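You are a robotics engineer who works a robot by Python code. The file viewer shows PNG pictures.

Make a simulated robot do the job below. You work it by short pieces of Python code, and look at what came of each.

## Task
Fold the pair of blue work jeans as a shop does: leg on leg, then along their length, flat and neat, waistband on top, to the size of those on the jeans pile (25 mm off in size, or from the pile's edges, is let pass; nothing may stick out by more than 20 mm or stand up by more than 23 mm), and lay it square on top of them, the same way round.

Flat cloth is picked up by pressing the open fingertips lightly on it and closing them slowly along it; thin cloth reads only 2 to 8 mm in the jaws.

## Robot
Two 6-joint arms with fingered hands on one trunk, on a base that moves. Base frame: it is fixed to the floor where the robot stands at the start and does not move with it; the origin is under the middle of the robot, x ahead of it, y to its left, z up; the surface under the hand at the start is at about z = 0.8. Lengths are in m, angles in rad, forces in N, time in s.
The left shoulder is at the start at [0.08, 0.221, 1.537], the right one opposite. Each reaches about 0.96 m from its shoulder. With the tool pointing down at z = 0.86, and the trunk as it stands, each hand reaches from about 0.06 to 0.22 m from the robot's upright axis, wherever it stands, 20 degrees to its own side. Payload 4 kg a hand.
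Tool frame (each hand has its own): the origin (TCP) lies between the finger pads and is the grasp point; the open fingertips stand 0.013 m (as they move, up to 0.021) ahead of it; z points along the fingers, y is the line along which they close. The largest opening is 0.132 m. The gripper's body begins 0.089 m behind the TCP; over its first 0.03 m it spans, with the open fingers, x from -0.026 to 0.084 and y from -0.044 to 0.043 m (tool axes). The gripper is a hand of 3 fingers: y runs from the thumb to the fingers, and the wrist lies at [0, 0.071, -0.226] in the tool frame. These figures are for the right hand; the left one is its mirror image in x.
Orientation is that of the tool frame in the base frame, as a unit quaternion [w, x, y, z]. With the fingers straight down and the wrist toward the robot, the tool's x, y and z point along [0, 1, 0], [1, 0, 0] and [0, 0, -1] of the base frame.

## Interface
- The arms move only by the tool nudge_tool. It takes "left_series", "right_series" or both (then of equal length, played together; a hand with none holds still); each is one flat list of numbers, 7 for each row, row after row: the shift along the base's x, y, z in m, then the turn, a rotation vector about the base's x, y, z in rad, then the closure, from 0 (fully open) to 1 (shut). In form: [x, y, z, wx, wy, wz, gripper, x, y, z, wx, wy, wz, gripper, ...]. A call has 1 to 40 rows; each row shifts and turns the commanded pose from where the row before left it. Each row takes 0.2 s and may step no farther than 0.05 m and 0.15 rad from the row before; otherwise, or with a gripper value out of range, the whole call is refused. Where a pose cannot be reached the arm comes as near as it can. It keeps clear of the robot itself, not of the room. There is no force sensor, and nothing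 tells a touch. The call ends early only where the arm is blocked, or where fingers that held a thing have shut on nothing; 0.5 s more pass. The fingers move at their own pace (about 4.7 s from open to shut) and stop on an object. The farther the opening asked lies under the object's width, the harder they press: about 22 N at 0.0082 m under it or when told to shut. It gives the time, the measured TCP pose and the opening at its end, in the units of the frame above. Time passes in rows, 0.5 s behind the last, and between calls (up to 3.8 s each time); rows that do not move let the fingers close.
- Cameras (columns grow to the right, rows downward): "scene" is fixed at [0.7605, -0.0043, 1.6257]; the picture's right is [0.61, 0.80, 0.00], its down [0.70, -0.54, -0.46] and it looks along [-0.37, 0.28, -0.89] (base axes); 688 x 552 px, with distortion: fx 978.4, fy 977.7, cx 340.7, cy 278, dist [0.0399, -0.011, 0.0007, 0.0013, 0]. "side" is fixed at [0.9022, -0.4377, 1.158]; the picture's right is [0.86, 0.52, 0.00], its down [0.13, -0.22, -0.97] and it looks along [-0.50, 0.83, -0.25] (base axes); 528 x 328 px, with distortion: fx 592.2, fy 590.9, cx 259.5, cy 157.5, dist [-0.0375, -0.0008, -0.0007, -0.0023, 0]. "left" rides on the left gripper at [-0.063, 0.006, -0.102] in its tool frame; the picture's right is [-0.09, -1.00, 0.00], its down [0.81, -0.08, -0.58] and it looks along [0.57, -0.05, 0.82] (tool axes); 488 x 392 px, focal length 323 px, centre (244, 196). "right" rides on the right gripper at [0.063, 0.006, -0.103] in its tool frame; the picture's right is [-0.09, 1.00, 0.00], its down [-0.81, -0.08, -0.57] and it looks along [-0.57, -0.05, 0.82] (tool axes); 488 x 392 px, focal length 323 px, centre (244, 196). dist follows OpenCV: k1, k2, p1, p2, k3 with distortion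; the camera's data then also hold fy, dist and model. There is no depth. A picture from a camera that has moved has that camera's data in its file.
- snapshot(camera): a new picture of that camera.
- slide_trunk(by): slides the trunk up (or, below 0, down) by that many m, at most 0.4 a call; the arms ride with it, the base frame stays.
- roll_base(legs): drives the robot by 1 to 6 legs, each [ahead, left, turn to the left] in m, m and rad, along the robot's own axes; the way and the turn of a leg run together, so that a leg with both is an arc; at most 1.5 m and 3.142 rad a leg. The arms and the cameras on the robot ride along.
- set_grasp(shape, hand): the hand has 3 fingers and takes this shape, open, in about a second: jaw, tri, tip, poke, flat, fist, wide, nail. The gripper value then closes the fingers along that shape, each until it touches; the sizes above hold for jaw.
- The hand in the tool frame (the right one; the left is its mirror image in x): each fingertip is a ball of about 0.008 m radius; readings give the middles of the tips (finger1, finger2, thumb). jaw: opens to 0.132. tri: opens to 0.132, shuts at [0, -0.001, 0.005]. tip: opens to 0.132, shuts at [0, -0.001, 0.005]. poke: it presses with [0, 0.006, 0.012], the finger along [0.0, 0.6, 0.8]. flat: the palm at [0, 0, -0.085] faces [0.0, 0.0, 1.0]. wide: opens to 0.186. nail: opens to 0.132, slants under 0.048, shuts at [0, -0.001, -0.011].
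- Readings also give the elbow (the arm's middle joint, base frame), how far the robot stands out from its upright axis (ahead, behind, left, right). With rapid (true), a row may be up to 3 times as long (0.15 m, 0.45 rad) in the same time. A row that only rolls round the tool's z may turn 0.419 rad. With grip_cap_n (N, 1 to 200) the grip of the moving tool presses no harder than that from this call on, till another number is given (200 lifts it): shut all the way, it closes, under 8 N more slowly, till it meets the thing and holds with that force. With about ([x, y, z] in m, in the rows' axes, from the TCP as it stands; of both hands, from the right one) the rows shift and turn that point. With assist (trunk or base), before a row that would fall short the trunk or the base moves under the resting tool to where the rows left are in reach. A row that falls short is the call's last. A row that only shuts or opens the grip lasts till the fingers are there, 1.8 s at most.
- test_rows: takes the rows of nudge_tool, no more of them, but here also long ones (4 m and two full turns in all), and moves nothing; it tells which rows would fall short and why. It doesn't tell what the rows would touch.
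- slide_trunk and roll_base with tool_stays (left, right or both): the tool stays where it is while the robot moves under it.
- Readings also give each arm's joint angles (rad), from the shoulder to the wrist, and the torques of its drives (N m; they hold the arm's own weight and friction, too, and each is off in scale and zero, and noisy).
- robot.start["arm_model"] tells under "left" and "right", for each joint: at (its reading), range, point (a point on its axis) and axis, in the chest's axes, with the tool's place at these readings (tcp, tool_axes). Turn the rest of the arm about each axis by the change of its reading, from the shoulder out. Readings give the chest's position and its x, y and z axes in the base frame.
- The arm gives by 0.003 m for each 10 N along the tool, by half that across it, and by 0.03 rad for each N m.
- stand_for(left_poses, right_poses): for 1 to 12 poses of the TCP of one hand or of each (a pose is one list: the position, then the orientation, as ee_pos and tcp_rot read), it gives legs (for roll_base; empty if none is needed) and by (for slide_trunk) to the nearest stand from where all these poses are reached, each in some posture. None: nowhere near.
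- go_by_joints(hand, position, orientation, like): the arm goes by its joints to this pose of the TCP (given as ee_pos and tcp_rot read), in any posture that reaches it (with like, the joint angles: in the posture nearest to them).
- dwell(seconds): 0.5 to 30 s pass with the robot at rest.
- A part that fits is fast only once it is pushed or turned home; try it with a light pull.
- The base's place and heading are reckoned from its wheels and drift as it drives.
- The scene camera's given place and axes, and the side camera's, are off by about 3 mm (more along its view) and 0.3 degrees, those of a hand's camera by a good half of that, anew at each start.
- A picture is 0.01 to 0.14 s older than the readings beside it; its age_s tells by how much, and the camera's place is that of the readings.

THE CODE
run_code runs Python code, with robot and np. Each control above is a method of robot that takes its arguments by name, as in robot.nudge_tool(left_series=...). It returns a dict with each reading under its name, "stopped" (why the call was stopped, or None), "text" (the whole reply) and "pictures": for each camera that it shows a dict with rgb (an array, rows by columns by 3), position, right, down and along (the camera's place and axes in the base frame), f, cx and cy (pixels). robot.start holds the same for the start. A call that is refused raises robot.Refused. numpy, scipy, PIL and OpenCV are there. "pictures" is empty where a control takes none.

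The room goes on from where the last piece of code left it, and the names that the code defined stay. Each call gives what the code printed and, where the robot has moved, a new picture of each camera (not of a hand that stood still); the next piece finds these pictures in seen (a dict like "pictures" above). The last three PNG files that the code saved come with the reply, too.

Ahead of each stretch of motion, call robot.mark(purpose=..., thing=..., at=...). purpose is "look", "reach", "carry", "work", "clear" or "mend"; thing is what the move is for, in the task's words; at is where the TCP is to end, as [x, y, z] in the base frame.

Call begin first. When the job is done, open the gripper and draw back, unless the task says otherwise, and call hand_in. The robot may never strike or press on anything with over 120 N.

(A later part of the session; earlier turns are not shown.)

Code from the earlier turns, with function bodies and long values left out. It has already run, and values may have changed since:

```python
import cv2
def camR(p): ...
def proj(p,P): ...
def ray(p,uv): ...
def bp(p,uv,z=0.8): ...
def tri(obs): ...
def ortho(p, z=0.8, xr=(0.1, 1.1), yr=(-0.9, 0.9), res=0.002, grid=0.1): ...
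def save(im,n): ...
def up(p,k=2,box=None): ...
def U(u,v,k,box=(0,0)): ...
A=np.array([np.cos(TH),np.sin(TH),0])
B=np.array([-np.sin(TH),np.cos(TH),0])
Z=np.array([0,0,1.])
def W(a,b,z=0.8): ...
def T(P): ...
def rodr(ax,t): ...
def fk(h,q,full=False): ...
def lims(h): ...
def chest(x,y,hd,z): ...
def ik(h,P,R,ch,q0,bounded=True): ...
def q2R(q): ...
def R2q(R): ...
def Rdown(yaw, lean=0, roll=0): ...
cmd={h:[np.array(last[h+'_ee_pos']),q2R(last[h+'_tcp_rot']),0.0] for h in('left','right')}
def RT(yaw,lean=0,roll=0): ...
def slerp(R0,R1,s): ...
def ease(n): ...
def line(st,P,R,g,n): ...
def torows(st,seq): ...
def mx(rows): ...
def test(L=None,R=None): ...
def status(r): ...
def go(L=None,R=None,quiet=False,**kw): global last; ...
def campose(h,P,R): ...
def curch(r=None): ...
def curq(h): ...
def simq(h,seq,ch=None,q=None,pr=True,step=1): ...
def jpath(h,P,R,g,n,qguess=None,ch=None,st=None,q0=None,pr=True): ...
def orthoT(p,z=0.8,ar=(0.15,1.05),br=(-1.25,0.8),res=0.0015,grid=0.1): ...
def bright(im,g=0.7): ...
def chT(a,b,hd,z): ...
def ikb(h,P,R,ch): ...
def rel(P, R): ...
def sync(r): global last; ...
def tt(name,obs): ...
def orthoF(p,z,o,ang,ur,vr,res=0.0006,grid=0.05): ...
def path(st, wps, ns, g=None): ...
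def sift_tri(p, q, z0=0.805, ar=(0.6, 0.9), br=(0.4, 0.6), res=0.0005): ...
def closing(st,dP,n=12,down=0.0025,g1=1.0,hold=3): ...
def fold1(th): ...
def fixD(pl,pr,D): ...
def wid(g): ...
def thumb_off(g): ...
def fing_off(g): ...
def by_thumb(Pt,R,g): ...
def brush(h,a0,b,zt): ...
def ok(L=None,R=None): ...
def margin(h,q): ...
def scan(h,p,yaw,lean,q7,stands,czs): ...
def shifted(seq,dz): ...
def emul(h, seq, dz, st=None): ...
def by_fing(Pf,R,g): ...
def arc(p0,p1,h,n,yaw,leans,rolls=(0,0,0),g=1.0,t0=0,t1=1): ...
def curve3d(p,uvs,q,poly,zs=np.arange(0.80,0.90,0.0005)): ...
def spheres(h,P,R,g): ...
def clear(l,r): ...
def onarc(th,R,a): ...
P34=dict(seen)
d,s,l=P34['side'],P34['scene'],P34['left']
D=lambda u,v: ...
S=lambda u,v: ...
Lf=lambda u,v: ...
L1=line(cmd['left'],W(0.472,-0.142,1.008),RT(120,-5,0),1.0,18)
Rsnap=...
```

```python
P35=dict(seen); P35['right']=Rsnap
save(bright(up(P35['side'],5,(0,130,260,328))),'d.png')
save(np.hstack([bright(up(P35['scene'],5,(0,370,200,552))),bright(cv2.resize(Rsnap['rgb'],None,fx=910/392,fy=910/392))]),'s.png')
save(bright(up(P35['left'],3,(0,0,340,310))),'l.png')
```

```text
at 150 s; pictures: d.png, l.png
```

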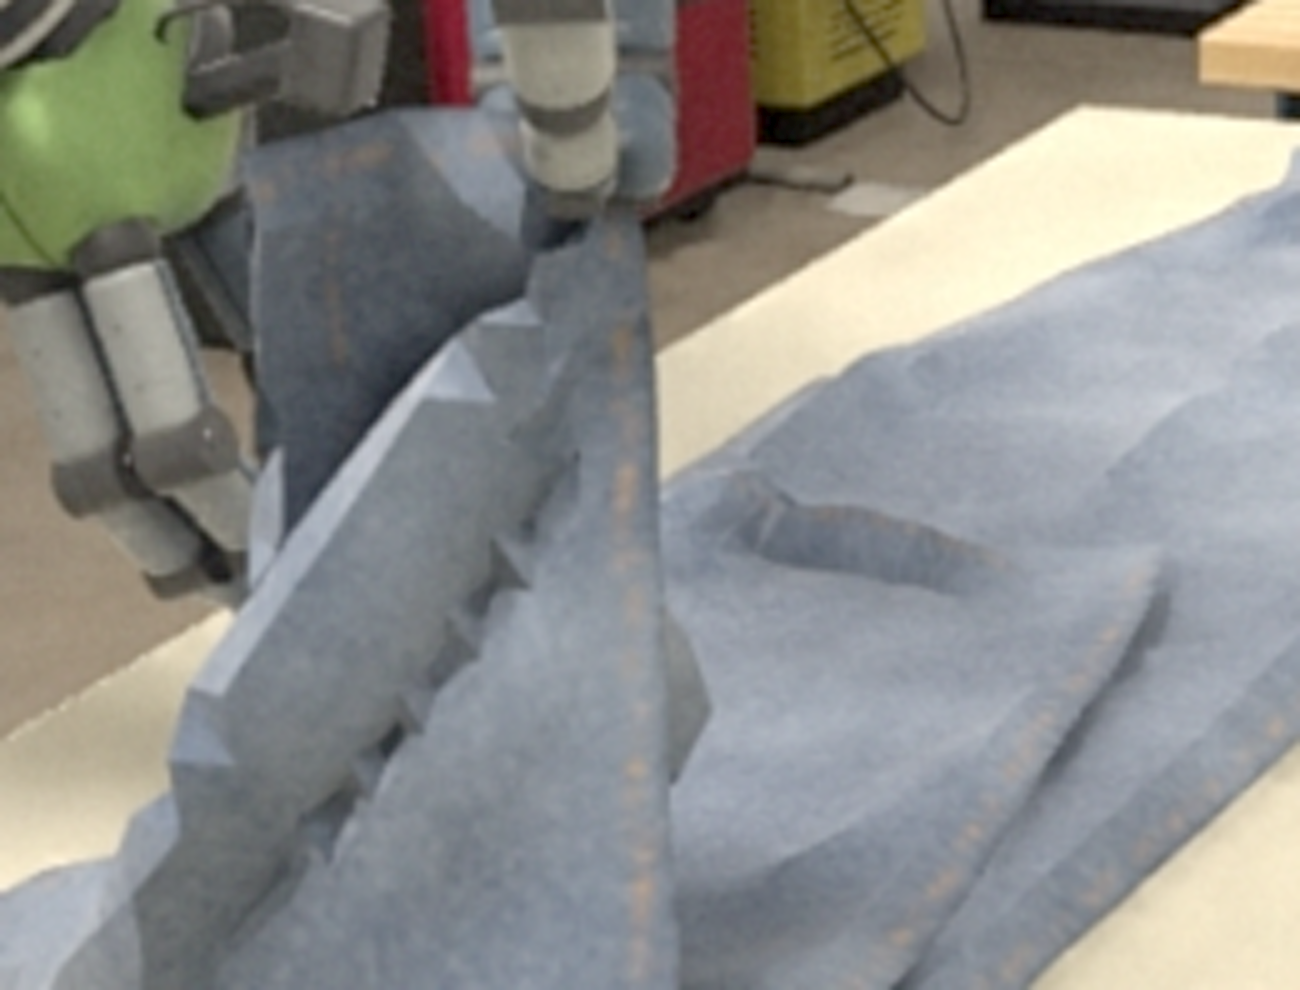

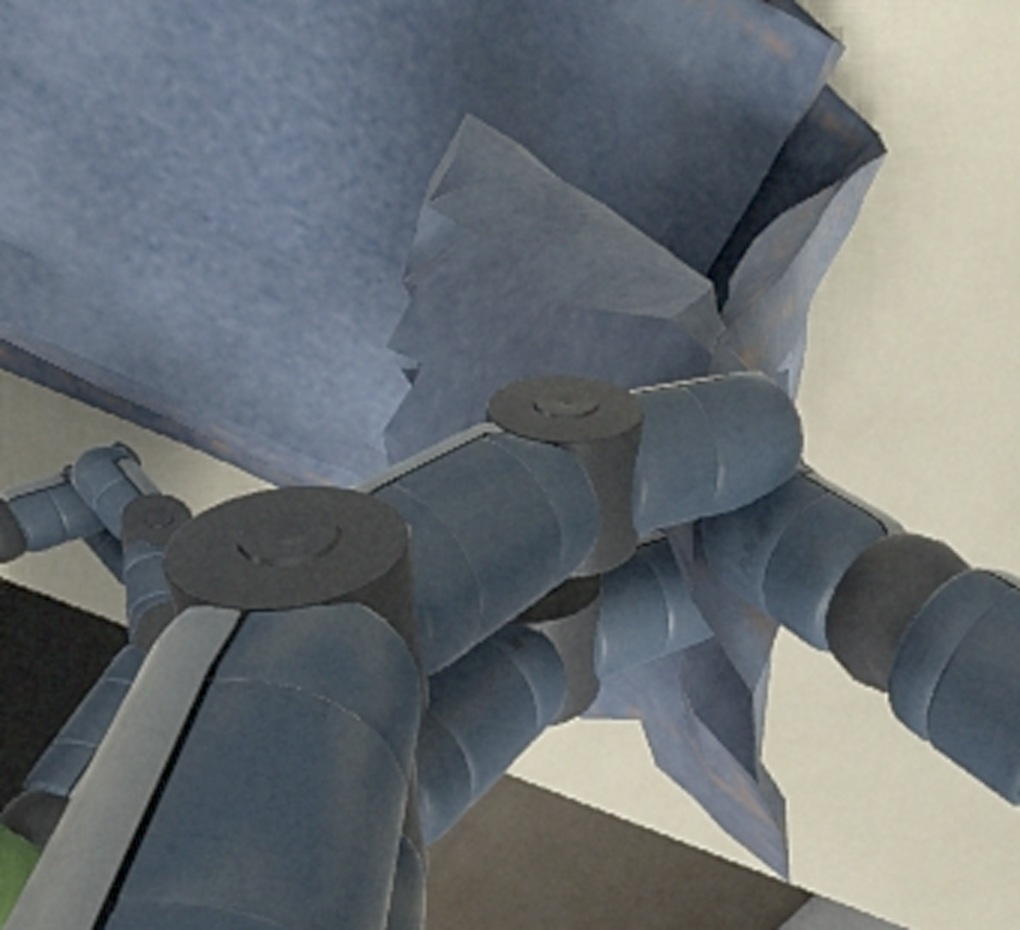

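```python
save(bright(up(P35['scene'],5,(0,370,200,552))),'s.png'); save(bright(up(Rsnap,2)),'r.png')
d,s,l=P35['side'],P35['scene'],P35['left']
Lf=lambda u,v:U(u,v,3,(0,0))
tt('corner',[(d,D(710,705)),(l,Lf(468,115)),(s,(144,450))])
tt('corner',[(d,D(710,705)),(l,Lf(468,115))])
tt('inner corner',[(d,D(245,155)),(l,Lf(787,880))])
```

```text
corner [ 0.4657 -0.0862  0.8679] [[-1.2, -0.3], [-3.1, -4.4], [-2.1, 2.3]]
corner [ 0.4663 -0.0883  0.8688] [[-1.7, -0.2], [0.1, -3.1]]
inner corner [ 0.4298 -0.1797  1.0171] [[-1.1, -1.1], [0.2, -3.2]]
at 150 s; pictures: s.png, r.png
```

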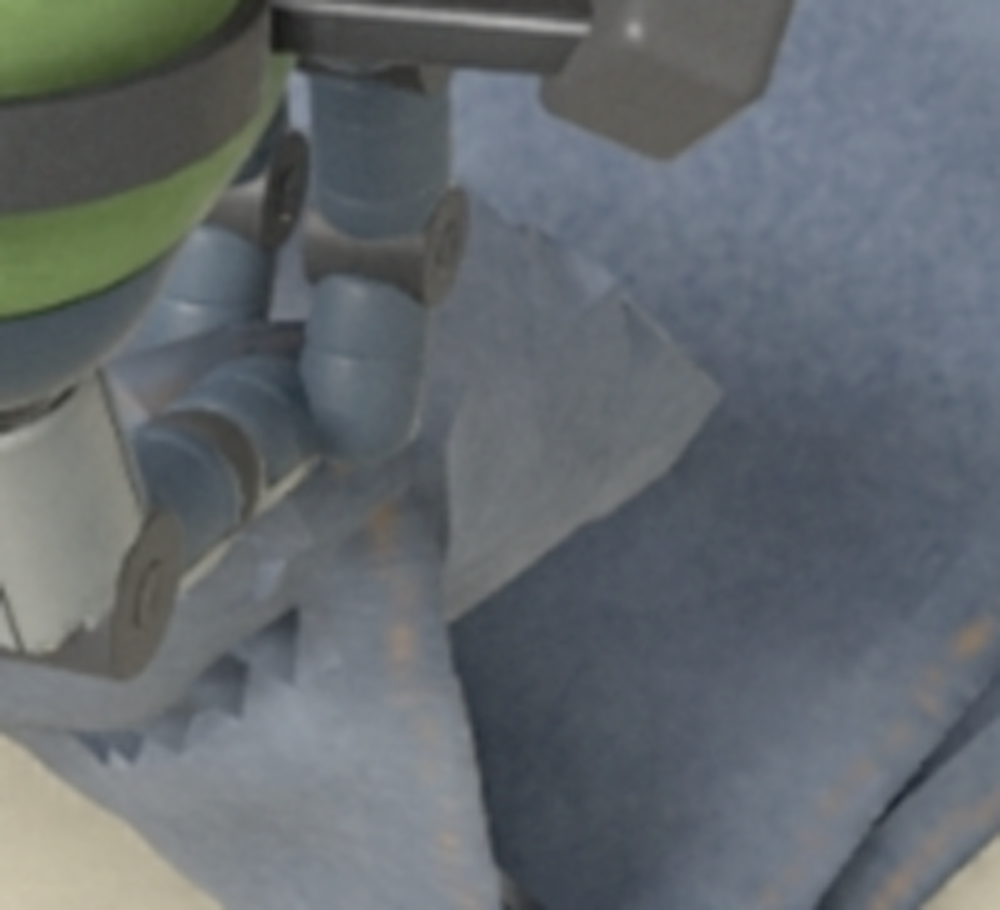

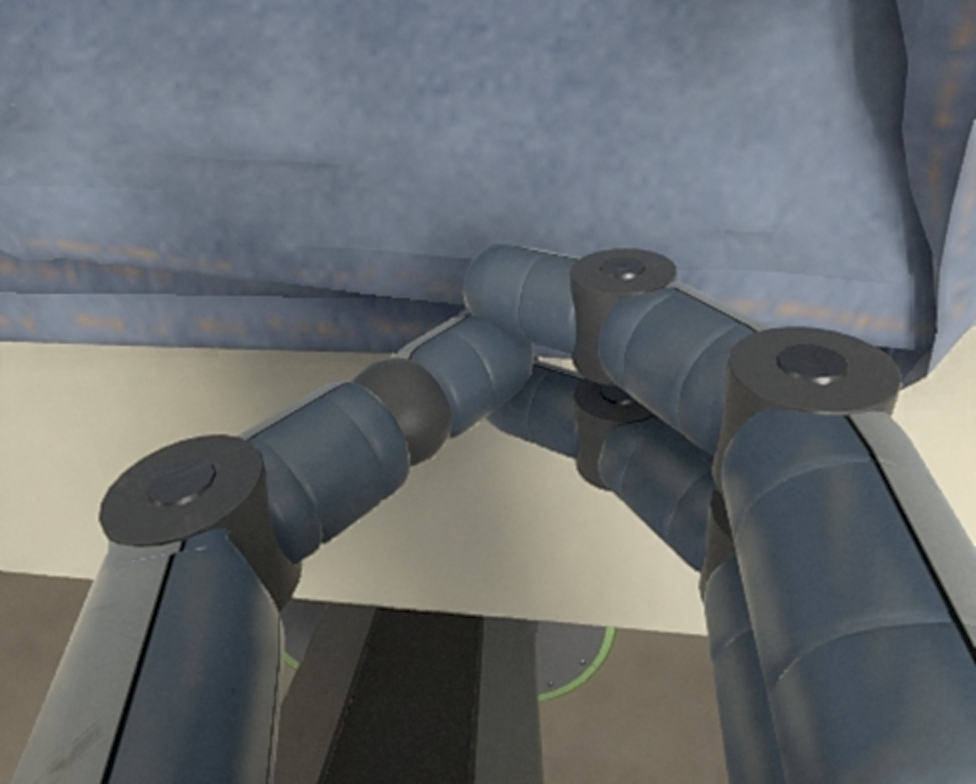

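```python
zs=np.arange(0.83,1.0,0.0005)
hemL=[Lf(*x) for x in [(468,115),(428,200),(405,280),(390,345),(383,440)]]
hemS=[S(*x) for x in [(720,395),(625,300),(545,230),(470,200),(430,180)]]
print('hem');print(curve3d(l,hemL,s,hemS,zs))
semL=[Lf(*x) for x in [(468,115),(530,160),(600,205),(712,285)]]
semS=[S(*x) for x in [(720,395),(670,470),(560,545),(447,620)]]
print('seam');print(curve3d(l,semL,s,semS,zs))
semD=[D(*x) for x in [(710,705),(678,780),(650,830)]]
print('seam L-side');print(curve3d(l,semL[:3],d,semD,zs))
print('hem L-side');print(curve3d(l,hemL[:3],d,[D(*x) for x in [(710,705),(690,655),(662,600)]],zs))
tt('a',[(l,Lf(428,200)),(s,S(625,300))]); tt('b',[(l,Lf(405,280)),(s,S(545,230))])
```

```text
hem
[[ 0.4826 -0.0918  0.9525  0.022   0.02  ]
 [ 0.4714 -0.0925  0.9615  0.0231  0.017 ]
 [ 0.4625 -0.0947  0.9705  0.0945  0.015 ]
 [ 0.4487 -0.097   0.962   0.0046  0.0145]
 [ 0.4545 -0.1013  1.      9.5214  0.007 ]]
seam
[[ 0.4624 -0.0888  0.8585  0.0323  0.0135]
 [ 0.4618 -0.1052  0.8585  0.0646  0.011 ]
 [ 0.4677 -0.1215  0.884   0.1243  0.0095]
 [ 0.4775 -0.1407  0.932   6.8939  0.0165]]
seam L-side
[[ 0.4613 -0.0886  0.8535  0.0689  0.01  ]
 [ 0.4589 -0.1056  0.8455  2.4367  0.0075]
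 [ 0.4619 -0.1244  0.857   9.9926  0.011 ]]
hem L-side
[[ 0.4663 -0.0894  0.877   0.0879  0.0055]
 [ 0.451  -0.0905  0.8945  6.671   0.0095]
 [ 0.435  -0.0936  0.8995 21.8017  0.016 ]]
a [ 0.4603 -0.0895  0.9198] [[-1.6, -4.5], [-3.2, 0.3]]
b [ 0.4648 -0.0942  0.9718] [[0.6, -4.4], [-2.3, -1.0]]
at 150 s; pictures: none, as the robot has not moved
```

```python
zs=np.arange(0.85,1.05,0.0005)
print(curve3d(l,[Lf(*x) for x in [(787,880),(655,760),(640,718),(583,718)]],d,[D(*x) for x in [(245,155),(255,300),(262,460),(250,590)]],zs))
print(curve3d(l,[Lf(*x) for x in [(383,440),(390,345)]],d,[D(*x) for x in [(280,450),(250,590)]],zs))
def Rax(zdir,ydir):
    z=np.array(zdir,float); z/=np.linalg.norm(z); y=np.array(ydir,float); y-=z*(y@z); y/=np.linalg.norm(y)
    M=np.array([A,B,Z]).T; return M@np.array([np.cross(y,z),y,z]).T
def tab(R): return np.array([A,B,Z])@R
for zd,yd in [((0,-.8,-.6),(-1,0,0)),((.25,-.8,-.55),(-1,0,-.3)),((.35,-.8,-.45),(-1,-.2,-.3)),((.5,-.7,-.5),(-1,-.5,-.2)),((.3,-.9,-.35),(-1,-.2,-.3)),((.5,-.8,-.35),(-1,-.5,-.2))]:
    Rg=Rax(zd,yd); seq=line(cmd['right'],W(0.458,-0.103,0.877),Rg,0.5,8)
    q,e=simq('right',seq,pr=False); print(zd,yd,q[-1].round(2),round(e,4),round(clear(cmd['left'],seq[-1]),3),'low',round(min(p[2]-r for p,r in spheres('right',*seq[-1])),3))
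```

```text
[[ 0.4288 -0.1801  1.018   3.1088  0.003 ]
 [ 0.4178 -0.1645  0.991   0.3103  0.0025]
 [ 0.4162 -0.1627  0.98    0.1068  0.0025]
 [ 0.4099 -0.1545  0.9785  0.1976  0.0025]]
[[ 0.3873 -0.1059  0.8805 22.2848  0.016 ]
 [ 0.4079 -0.097   0.873  43.5604  0.0245]]
(0, -0.8, -0.6) (-1, 0, 0) [-0.54  0.12  1.45 -0.65 -1.19  3.  ] 0.1188 0.032 low 0.855
(0.25, -0.8, -0.55) (-1, 0, -0.3) [-0.48 -0.05  1.64 -0.61 -0.89  3.  ] 0.1518 0.051 low 0.841
(0.35, -0.8, -0.45) (-1, -0.2, -0.3) [-0.54 -0.07  1.61 -0.72 -0.84  3.  ] 0.1358 0.06 low 0.843
(0.5, -0.7, -0.5) (-1, -0.5, -0.2) [-0.56 -0.12  1.61 -0.73 -0.7   3.  ] 0.0875 0.048 low 0.847
(0.3, -0.9, -0.35) (-1, -0.2, -0.3) [-0.61 -0.01  1.54 -0.85 -0.97  3.  ] 0.1478 0.075 low 0.844
(0.5, -0.8, -0.35) (-1, -0.5, -0.2) [-0.62 -0.09  1.55 -0.88 -0.79  3.  ] 0.105 0.069 low 0.848
at 150 s; pictures: none, as the robot has not moved
```

```python
def chk(h,p,R,st,q0=None):
    yaws=None
    best=None
    for q7 in (-2,-0.7,0.7,2.2):
        q,e=ik(h,W(*p),R,chT(*st),np.array([-0.3,0.3,1.4,0.3,-1.3,q7]))
        if best is None or e<best[1]-1e-5: best=(q,e)
    return best
for st in [(-0.107,-0.27,0,1.50),(-0.107,-0.27,0,1.44),(-0.107,-0.27,0,1.40),(-0.087,-0.27,0,1.44),(-0.107,-0.33,0,1.44)]:
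    print(st)
    for h,p,R in [('left',(0.472,-0.142,1.008),RT(120,-5,0)),('left',(0.49,-0.37,0.84),RT(125,-10,0)),('left',(0.475,-0.45,0.812),RT(90,-10,0)),('right',(0.32,-0.45,0.812),RT(270,0,12)),('right',(0.55,-0.25,0.812),RT(300,0,0)),('left',(0.475,-0.17,1.08),RT(90,0,0)),('right',(0.32,-0.17,1.08),RT(270,0,12))]:
        q,e=chk(h,p,R,st); print('  ',h,p,q.round(2),round(e,4))
```

```text
(-0.107, -0.27, 0, 1.5)
   left (0.472, -0.142, 1.008) [-0.03  0.22  1.71  0.65 -1.47  2.21] 0.0
   left (0.49, -0.37, 0.84) [-0.47  0.41  0.9   0.67 -0.61  2.24] 0.0
   left (0.475, -0.45, 0.812) [-0.54  0.76  0.21  1.16 -0.75  1.31] 0.0238
   right (0.32, -0.45, 0.812) [ 0.1  -0.19  1.6  -2.41  1.36 -1.89] 0.0
   right (0.55, -0.25, 0.812) [-0.3   0.81  0.21 -2.42  1.14 -2.15] 0.0476
   left (0.475, -0.17, 1.08) [-0.1   0.41  1.67  0.74 -1.89  1.98] 0.0
   right (0.32, -0.17, 1.08) [-0.7   0.13  2.05  0.4  -1.57  2.32] 0.0
(-0.107, -0.27, 0, 1.44)
   left (0.472, -0.142, 1.008) [-0.03  0.27  1.82  0.65 -1.6   2.31] 0.0
   left (0.49, -0.37, 0.84) [-0.47  0.36  1.16  0.53 -0.79  2.42] 0.0
   left (0.475, -0.45, 0.812) [-0.53  0.71  0.49 -2.17  0.94 -1.54] 0.0
   right (0.32, -0.45, 0.812) [ 0.1  -0.22  1.8  -2.43  1.49 -1.77] 0.0
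   right (0.55, -0.25, 0.812) [-0.29  0.89  0.21 -2.44  1.28 -2.07] 0.0225
   left (0.475, -0.17, 1.08) [-0.1   0.48  1.74  0.78 -2.    2.09] 0.0
   right (0.32, -0.17, 1.08) [-0.7   0.23  2.13  0.41 -1.73  2.39] 0.0
(-0.107, -0.27, 0, 1.4)
   left (0.472, -0.142, 1.008) [-0.03  0.31  1.88  0.65 -1.69  2.38] 0.0
   left (0.49, -0.37, 0.84) [-0.47  0.35  1.3   0.48 -0.9   2.5 ] 0.0
   left (0.475, -0.45, 0.812) [-0.53  0.61  0.79  0.86 -1.06  1.79] 0.0
   right (0.32, -0.45, 0.812) [ 0.1  -0.22  1.92 -2.43  1.57 -1.7 ] 0.0
   right (0.55, -0.25, 0.812) [-0.29  0.94  0.21 -2.45  1.37 -2.02] 0.008
   left (0.475, -0.17, 1.08) [-0.09  0.51  1.8   0.82 -2.01  2.17] 0.0141
   right (0.32, -0.17, 1.08) [-0.7   0.3   2.17  0.42 -1.83  2.44] 0.0
(-0.087, -0.27, 0, 1.44)
   left (0.472, -0.142, 1.008) [-0.03  0.22  1.89  0.65 -1.61  2.32] 0.0
   left (0.49, -0.37, 0.84) [-0.49  0.3   1.25  0.5  -0.8   2.46] 0.0
   left (0.475, -0.45, 0.812) [-0.55  0.6   0.69  0.91 -0.98  1.7 ] 0.0
   right (0.32, -0.45, 0.812) [ 0.1  -0.27  1.84 -2.42  1.48 -1.78] 0.0
   right (0.55, -0.25, 0.812) [-0.3   0.88  0.21 -2.44  1.31 -2.06] 0.0112
   left (0.475, -0.17, 1.08) [-0.1   0.43  1.82  0.79 -2.01  2.12] 0.0033
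   right (0.32, -0.17, 1.08) [-0.74  0.19  2.18  0.39 -1.73  2.42] 0.0
(-0.107, -0.33, 0, 1.44)
   left (0.472, -0.142, 1.008) [ 0.1   0.27  1.81  0.71 -1.67  2.22] 0.0
   left (0.49, -0.37, 0.84) [-0.36  0.28  1.27  0.6  -0.88  2.32] 0.0
   left (0.475, -0.45, 0.812) [-0.43  0.54  0.78 -2.24  1.09 -1.48] 0.0
   right (0.32, -0.45, 0.812) [-0.1  -0.22  1.8   0.69 -1.35  1.53] 0.0
   right (0.55, -0.25, 0.812) [-0.38  0.9   0.21 -2.41  1.2  -2.02] 0.0344
   left (0.475, -0.17, 1.08) [ 0.03  0.45  1.78  0.82 -2.01  2.02] 0.015
   right (0.32, -0.17, 1.08) [-0.81  0.32  2.    0.34 -1.66  2.45] 0.0
at 150 s; pictures: none, as the robot has not moved
```

```python
robot.mark(purpose='mend',thing='twisted jeans leg',at=list(cmd['left'][0]))
r=robot.roll_base(legs=[[-0.055,-0.33,0.0]],tool_stays='left'); sync(r); status(r); print(r['text'].split('\n')[-1])
print(T(np.r_[r['robot x, y, heading'][:2],0]))
```

```text
t 152.9 stopped stopped in leg 1: the held thing left the tool; the commanded pose is now the measured one base [-0.0481, -0.0235, 0.21] chest [-0.0438, -0.0242, 1.4993]
left abz [ 0.4706 -0.1416  1.0094] err [0. 0. 0.] rot [0. 0. 0.] w 0.0043 q [-0.602, 0.286, 0.0, 1.627, 0.328, -1.196, 2.69] 
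   tq [-0.54, 13.38, 0.02, 7.37, 0.08, 0.47, -0.13] tips [[-0.0123, 0.0022, 0.0024], [0.012, 0.0069, 0.0039], [0.0003, -0.0039, -0.0001]]
right abz [ 0.3172 -0.0621  0.8686] err [0. 0. 0.] rot [0. 0. 0.] w 0.0032 q [-0.386, -0.368, 0.0, 1.89, 0.686, -1.133, 1.473] 
   tq [0.38, 3.21, -0.78, 8.06, 0.26, 0.33, -0.08] tips [[0.0129, 0.0026, 0.0023], [-0.0122, 0.0039, 0.0018], [0.0009, 0.0001, -0.0018]]
stopped in leg 1: the held thing left the tool; the commanded pose is now the measured one
[-0.052  -0.0127  0.    ]
at 153 s; pictures: scene, right, side
```

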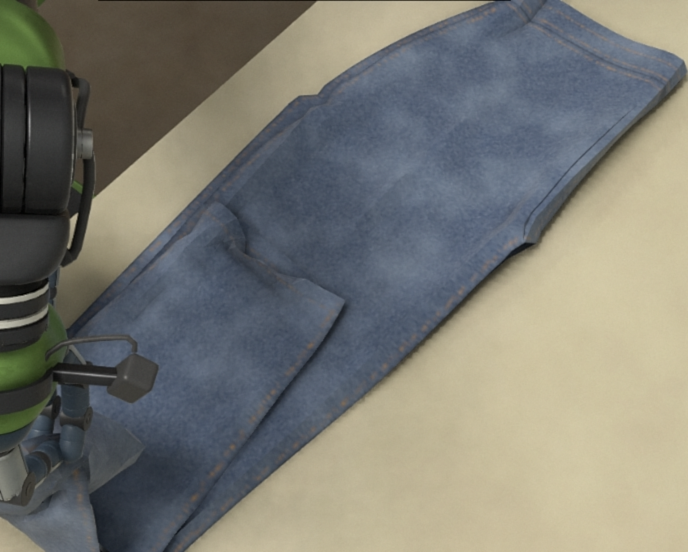

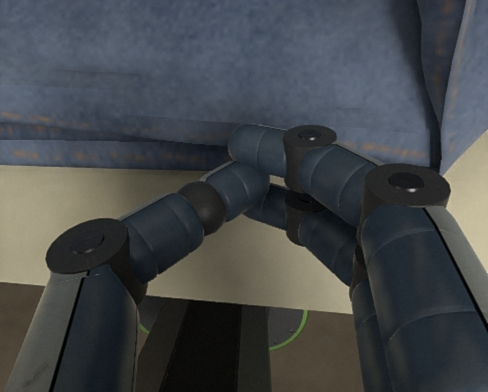

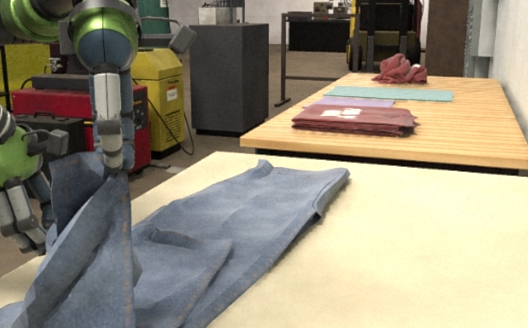

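```python
robot.mark(purpose='mend',thing='twisted jeans leg',at=list(cmd['left'][0]))
R1=line(cmd['right'],cmd['right'][0]+np.array([0,0,0.012])-0.006*A,cmd['right'][1],0.55,3)
r=go(R=R1,quiet=True)
r=robot.roll_base(legs=[[-0.05,-0.317,0.004]],tool_stays='left'); sync(r); status(r); print(r['text'].split('\n')[-1])
print(T(np.r_[r['robot x, y, heading'][:2],0]))
```

```text
t 161.4 stopped None base [-0.0262, -0.343, 0.216] chest [-0.0258, -0.3419, 1.4993]
left abz [ 0.4706 -0.1397  1.0094] err [0. 0. 0.] rot [0. 0. 0.] w 0.0043 q [0.099, 0.204, 0.0, 1.738, 0.698, -1.553, 2.124] 
   tq [-0.6, 11.57, -0.14, 6.91, 0.38, 0.17, -0.13] tips [[-0.0123, 0.0022, 0.0024], [0.012, 0.0069, 0.0039], [0.0003, -0.0039, -0.0001]]
right abz [ 0.2613 -0.3756  0.8806] err [0. 0. 0.] rot [0. 0. 0.] w 0.0598 q [-0.396, -0.387, 0.0, 1.939, 0.675, -1.148, 1.501] 
   tq [0.47, 2.6, -0.54, 7.44, 0.24, 0.46, -0.08] tips [[0.0122, 0.038, 0.0057], [-0.0118, 0.0379, 0.0057], [0.0004, -0.0393, 0.0045]]
chest axes: [[0.9767, 0.2147, -0.0017], [-0.2147, 0.9767, -0.0004], [0.0016, 0.0008, 1.0]]
[-0.0987 -0.3295  0.    ]
at 161 s; pictures: scene, right, side
```

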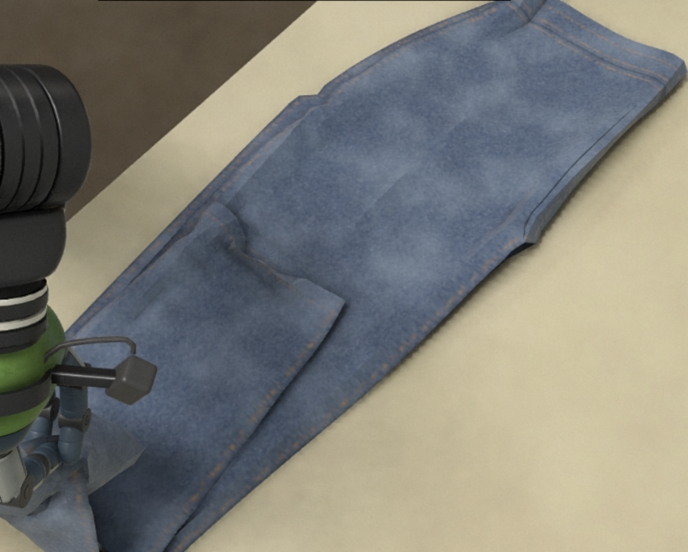

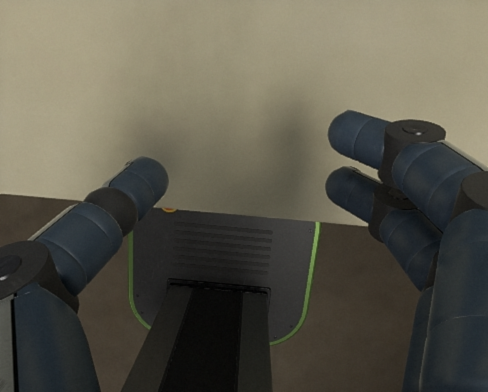

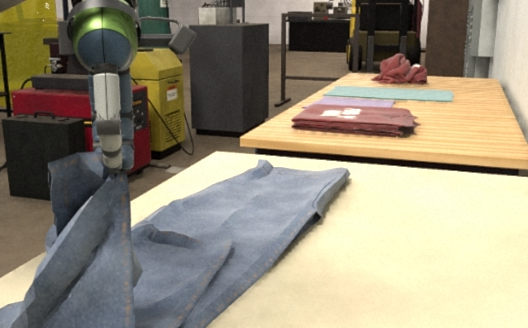

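```python
L1=path(cmd['left'],[(W(0.445,-0.24,0.985),RT(140,-5,0),1.0),(W(0.44,-0.325,0.915),RT(150,-8,0),1.0),(W(0.485,-0.362,0.845),RT(150,-10,0),1.0)],[8,8,8])
R1=path(cmd['right'],[(W(0.30,-0.50,0.93),RT(275,-12,12),0.55),(W(0.36,-0.58,0.95),RT(270,-28,12),0.55)],[9,9])
R1+= [R1[-1]]*6
print([round(clear(x,y),3) for x,y in zip(L1,R1)][::3])
simq('left',L1,step=6); simq('right',R1,step=6)
if ok(L1,R1):
    robot.mark(purpose='mend',thing='twisted jeans leg',at=list(L1[-1][0]))
    r=go(L1,R1)
```

```text
[np.float64(0.246), np.float64(0.233), np.float64(0.22), np.float64(0.187), np.float64(0.154), np.float64(0.137), np.float64(0.132), np.float64(0.129)]
0 [ 0.07  0.2   1.75  0.67 -1.52  2.18] 0.0000
6 [-0.15  0.1   1.82  0.43 -1.26  2.55] 0.0000
12 [-0.35  0.06  1.72  0.21 -0.99  2.86] 0.0000
18 [-0.44  0.11  1.48  0.11 -0.75  3.  ] 0.0019
23 [-0.45  0.24  1.18  0.11 -0.56  3.  ] 0.0000
0 [-0.31 -0.38  1.96  0.72 -1.23  1.46] 0.0000
6 [ 0.14 -0.29  1.97  0.89 -1.65  1.34] 0.0000
12 [ 0.41 -0.13  1.83  1.06 -1.87  1.32] 0.0000
18 [ 0.53  0.02  1.63  1.21 -1.93  1.32] 0.0000
23 [ 0.53  0.02  1.63  1.21 -1.93  1.32] 0.0000
L 24 (np.float64(0.0153), np.float64(0.043))
R 24 (np.float64(0.0178), np.float64(0.032))
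every row is in reach
t 167.1 stopped None base [-0.0263, -0.3429, 0.216] chest [-0.0249, -0.3435, 1.4993]
left abz [ 0.4848 -0.3635  0.8449] err [-0.0002 -0.0015 -0.0001] rot [-0.003 -0.001  0.001] w 0.0043 q [-0.456, 0.23, 0.0, 1.196, 0.099, -0.552, 3.014] 
   tq [-0.82, 12.1, 0.07, 7.1, -0.14, 0.63, -0.12] tips [[-0.0123, 0.0022, 0.0024], [0.012, 0.0069, 0.0039], [0.0003, -0.0039, -0.0001]]
right abz [ 0.3599 -0.5815  0.9499] err [-0.0001 -0.0015 -0.0001] rot [ 0.001 -0.001  0.006] w 0.0598 q [0.539, 0.01, 0.0, 1.635, 1.206, -1.943, 1.304] 
   tq [0.69, 12.78, -0.5, 7.13, 0.55, -0.08, -0.17] tips [[0.0122, 0.038, 0.0057], [-0.0118, 0.0379, 0.0057], [0.0004, -0.0393, 0.0045]]
at 167 s; pictures: scene, right, left, side
```

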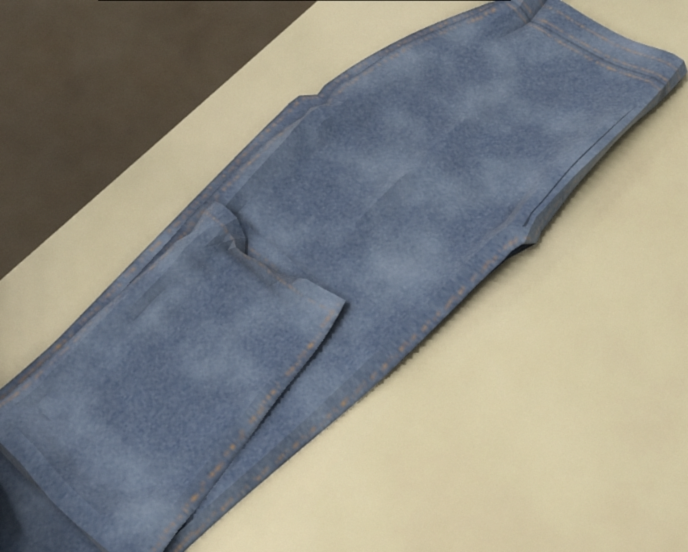

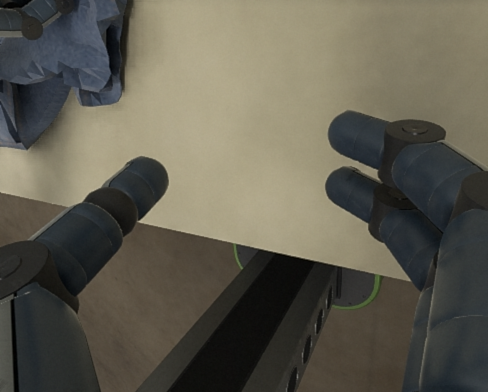

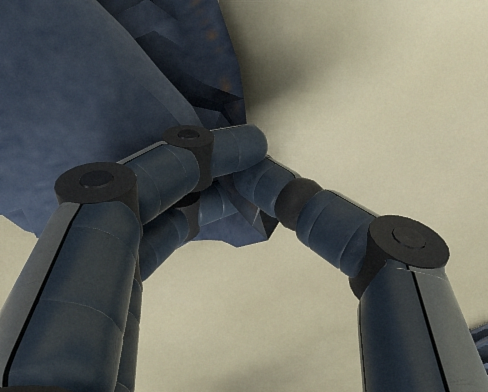

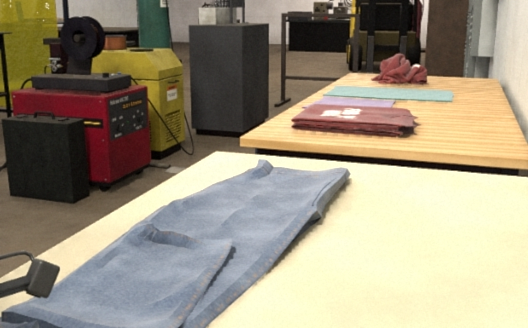

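```python
P36=dict(seen)
save(bright(up(P36['right'],6,(0,0,160,170)),0.55),'r.png')
save(bright(up(P36['left'],3,(0,0,330,300)),0.55),'l.png')
a=orthoT(P36['right'],0.81,(0.22,0.56),(-0.55,-0.12),0.0007,0.05); b=orthoT(P36['left'],0.81,(0.22,0.56),(-0.55,-0.12),0.0007,0.05)
save(bright(np.hstack([a,b]),0.6),'o.png')
```

```text
at 167 s; pictures: r.png, l.png, o.png
```

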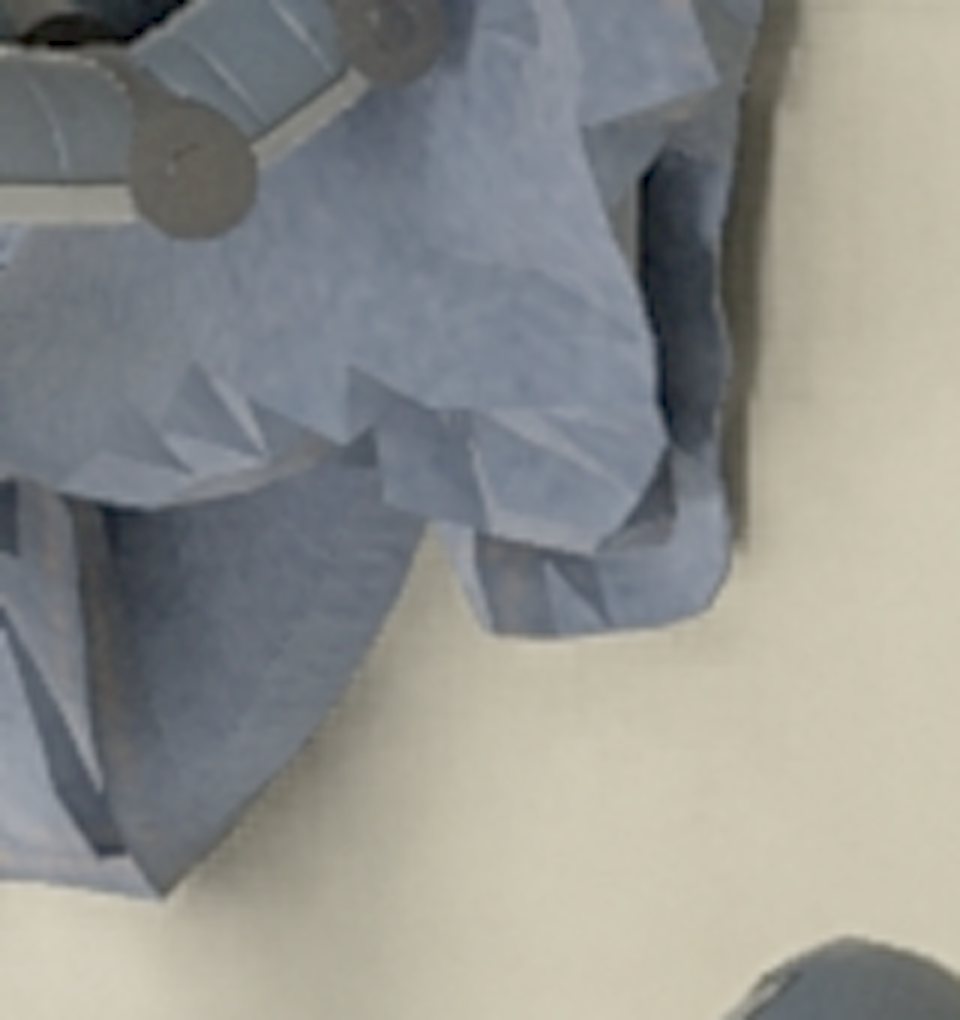

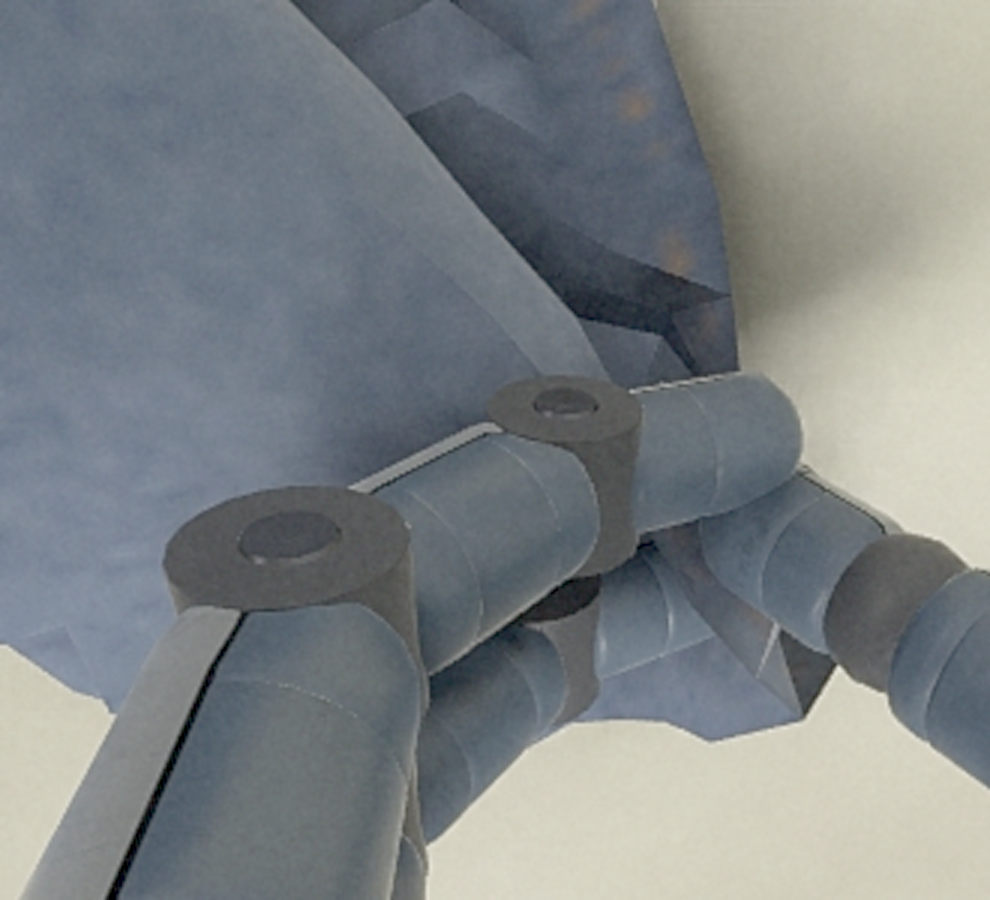

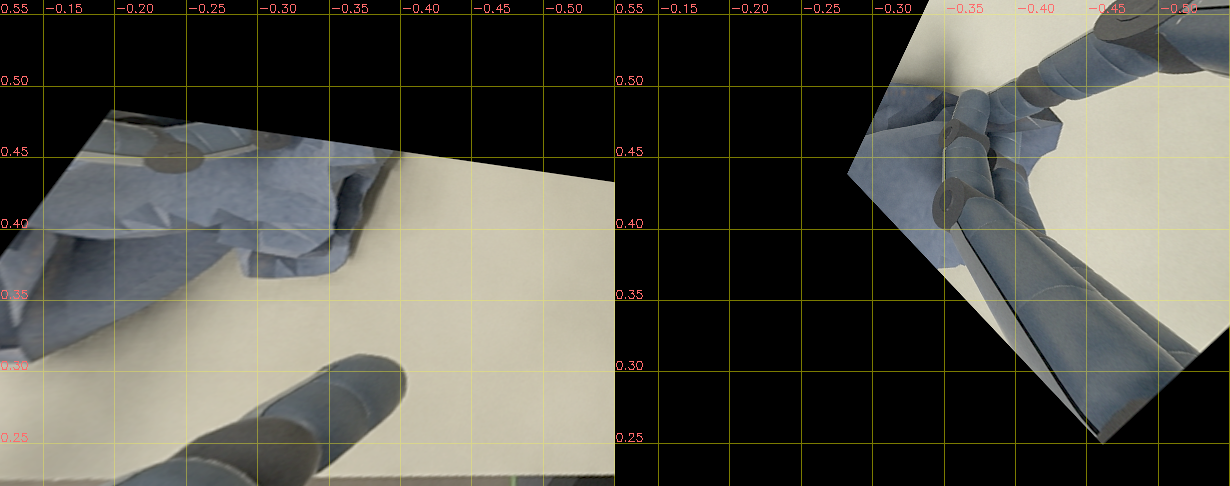

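```python
st=cmd['left']
L1=path(st,[(W(0.488,-0.366,0.828),st[1],1.0)],[2])
L1+=[(L1[-1][0],st[1],g) for g in (0.95,0.9,0.85,0.8,0.75)]
L1+=path(L1[-1],[(W(0.495,-0.368,0.885),RT(142,-8,2),0.62),(W(0.50,-0.36,0.975),RT(95,-5,10),0.35)],[5,9])
print([round(clear(x,cmd['right']),3) for x in L1][::3]); simq('left',L1,step=6)
if ok(L1):
    robot.mark(purpose='clear',thing='jeans leg',at=list(L1[-1][0]))
    r=go(L1); Rsnap=robot.snapshot(camera='right')['pictures']['right']; save(bright(up(Rsnap,6,(0,0,160,170)),0.55),'r.png'); save(bright(up(r['pictures']['left'],2.5),0.7),'l.png')
```

```text
[np.float64(0.137), np.float64(0.139), np.float64(0.139), np.float64(0.136), np.float64(0.142), np.float64(0.161), np.float64(0.172)]
0 [-0.45  0.25  1.14  0.12 -0.53  2.99] 0.0000
6 [-0.45  0.27  1.09  0.12 -0.49  2.99] 0.0000
12 [-0.38  0.3   1.26  0.42 -0.83  2.62] 0.0000
18 [-0.29  0.48  1.17  0.74 -1.34  2.12] 0.0000
20 [-0.28  0.56  1.09  0.79 -1.5   2.  ] 0.0000
L 21 (np.float64(0.012), np.float64(0.094))
every row is in reach
t 173.7 stopped None base [-0.0263, -0.3429, 0.216] chest [-0.0243, -0.3433, 1.4993]
left abz [ 0.4998 -0.3618  0.9742] err [-0.0002 -0.0018 -0.0008] rot [-0.002 -0.001  0.   ] w 0.0868 q [-0.284, 0.546, 0.0, 1.112, 0.787, -1.497, 2.002] 
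   tq [-0.84, 17.15, -0.01, 6.44, 0.43, 0.06, -0.1] tips [[-0.012, 0.0496, 0.0041], [0.012, 0.051, 0.0063], [-0.0002, -0.051, 0.005]]
right abz [ 0.3599 -0.5814  0.9499] err [-0.0001 -0.0014 -0.0001] rot [ 0.001 -0.001  0.006] w 0.0598 q [0.539, 0.009, 0.0, 1.635, 1.208, -1.943, 1.304] 
   tq [0.14, 13.1, -1.22, 7.64, 0.49, -0.01, -0.15] tips [[0.0122, 0.038, 0.0057], [-0.0118, 0.0379, 0.0057], [0.0004, -0.0393, 0.0045]]
Traceback (most recent call last):
  File "code115", line 9, in <module>
    r=go(L1); Rsnap=robot.snapshot(camera='right')['pictures']['right']; save(bright(up(Rsnap,6,(0,0,160,170)),0.55),'r.png'); save(bright(up(r['pictures']['left'],2.5),0.7),'l.png')
                                                                                                                                              ~~~~~~~~~~~~~^^^^^^^^
KeyError: 'left'
at 174 s; pictures: scene, left, side, r.png
```

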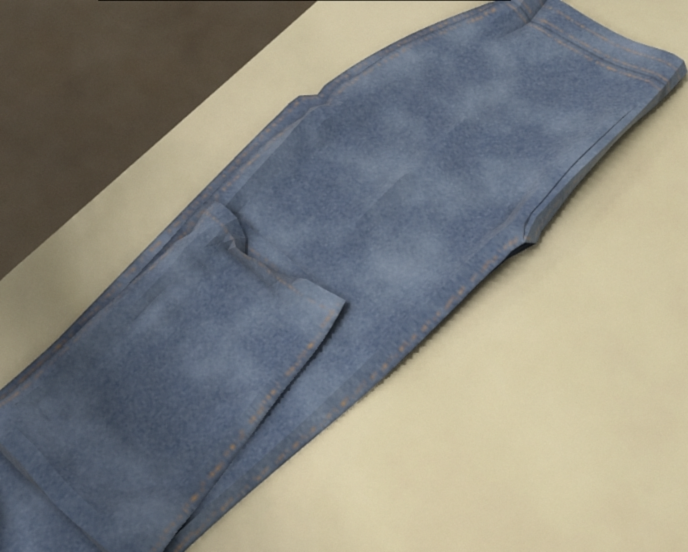

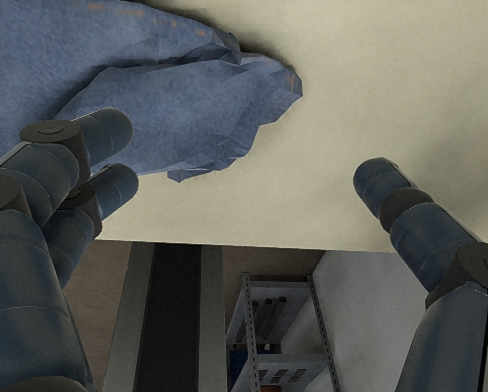

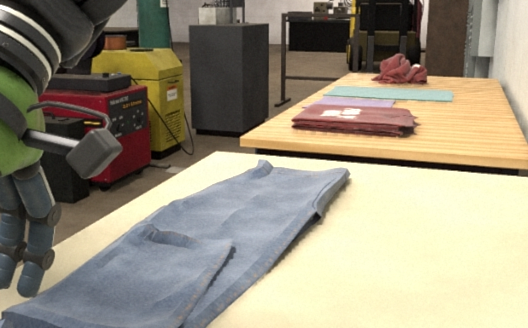

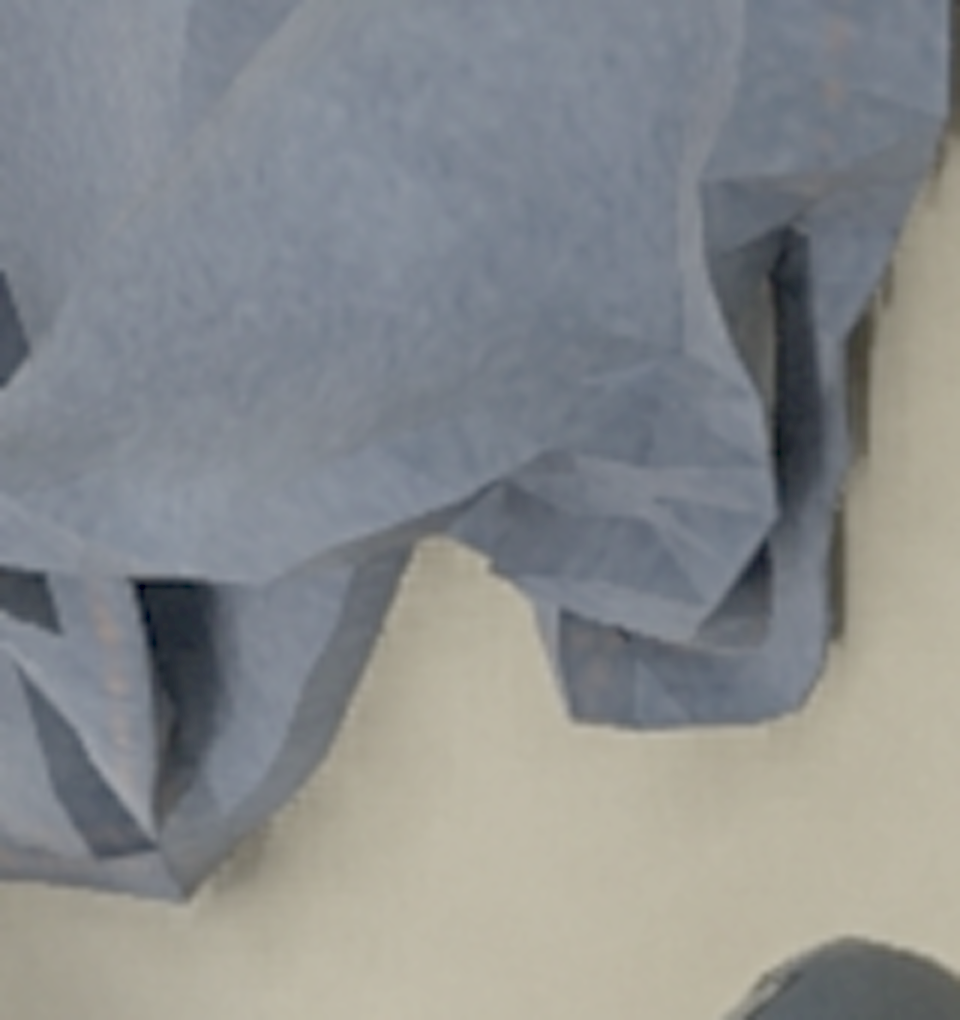

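```python
P37=dict(seen); P37['right']=Rsnap
save(bright(up(P37['left'],4,(0,0,330,210)),0.65),'l.png')
a=orthoT(P37['right'],0.81,(0.25,0.56),(-0.5,-0.10),0.0005,0.05); b=orthoT(P37['left'],0.81,(0.25,0.56),(-0.5,-0.10),0.0005,0.05)
save(bright(np.hstack([a,b]),0.6),'o.png')
```

```text
at 174 s; pictures: l.png, o.png
```

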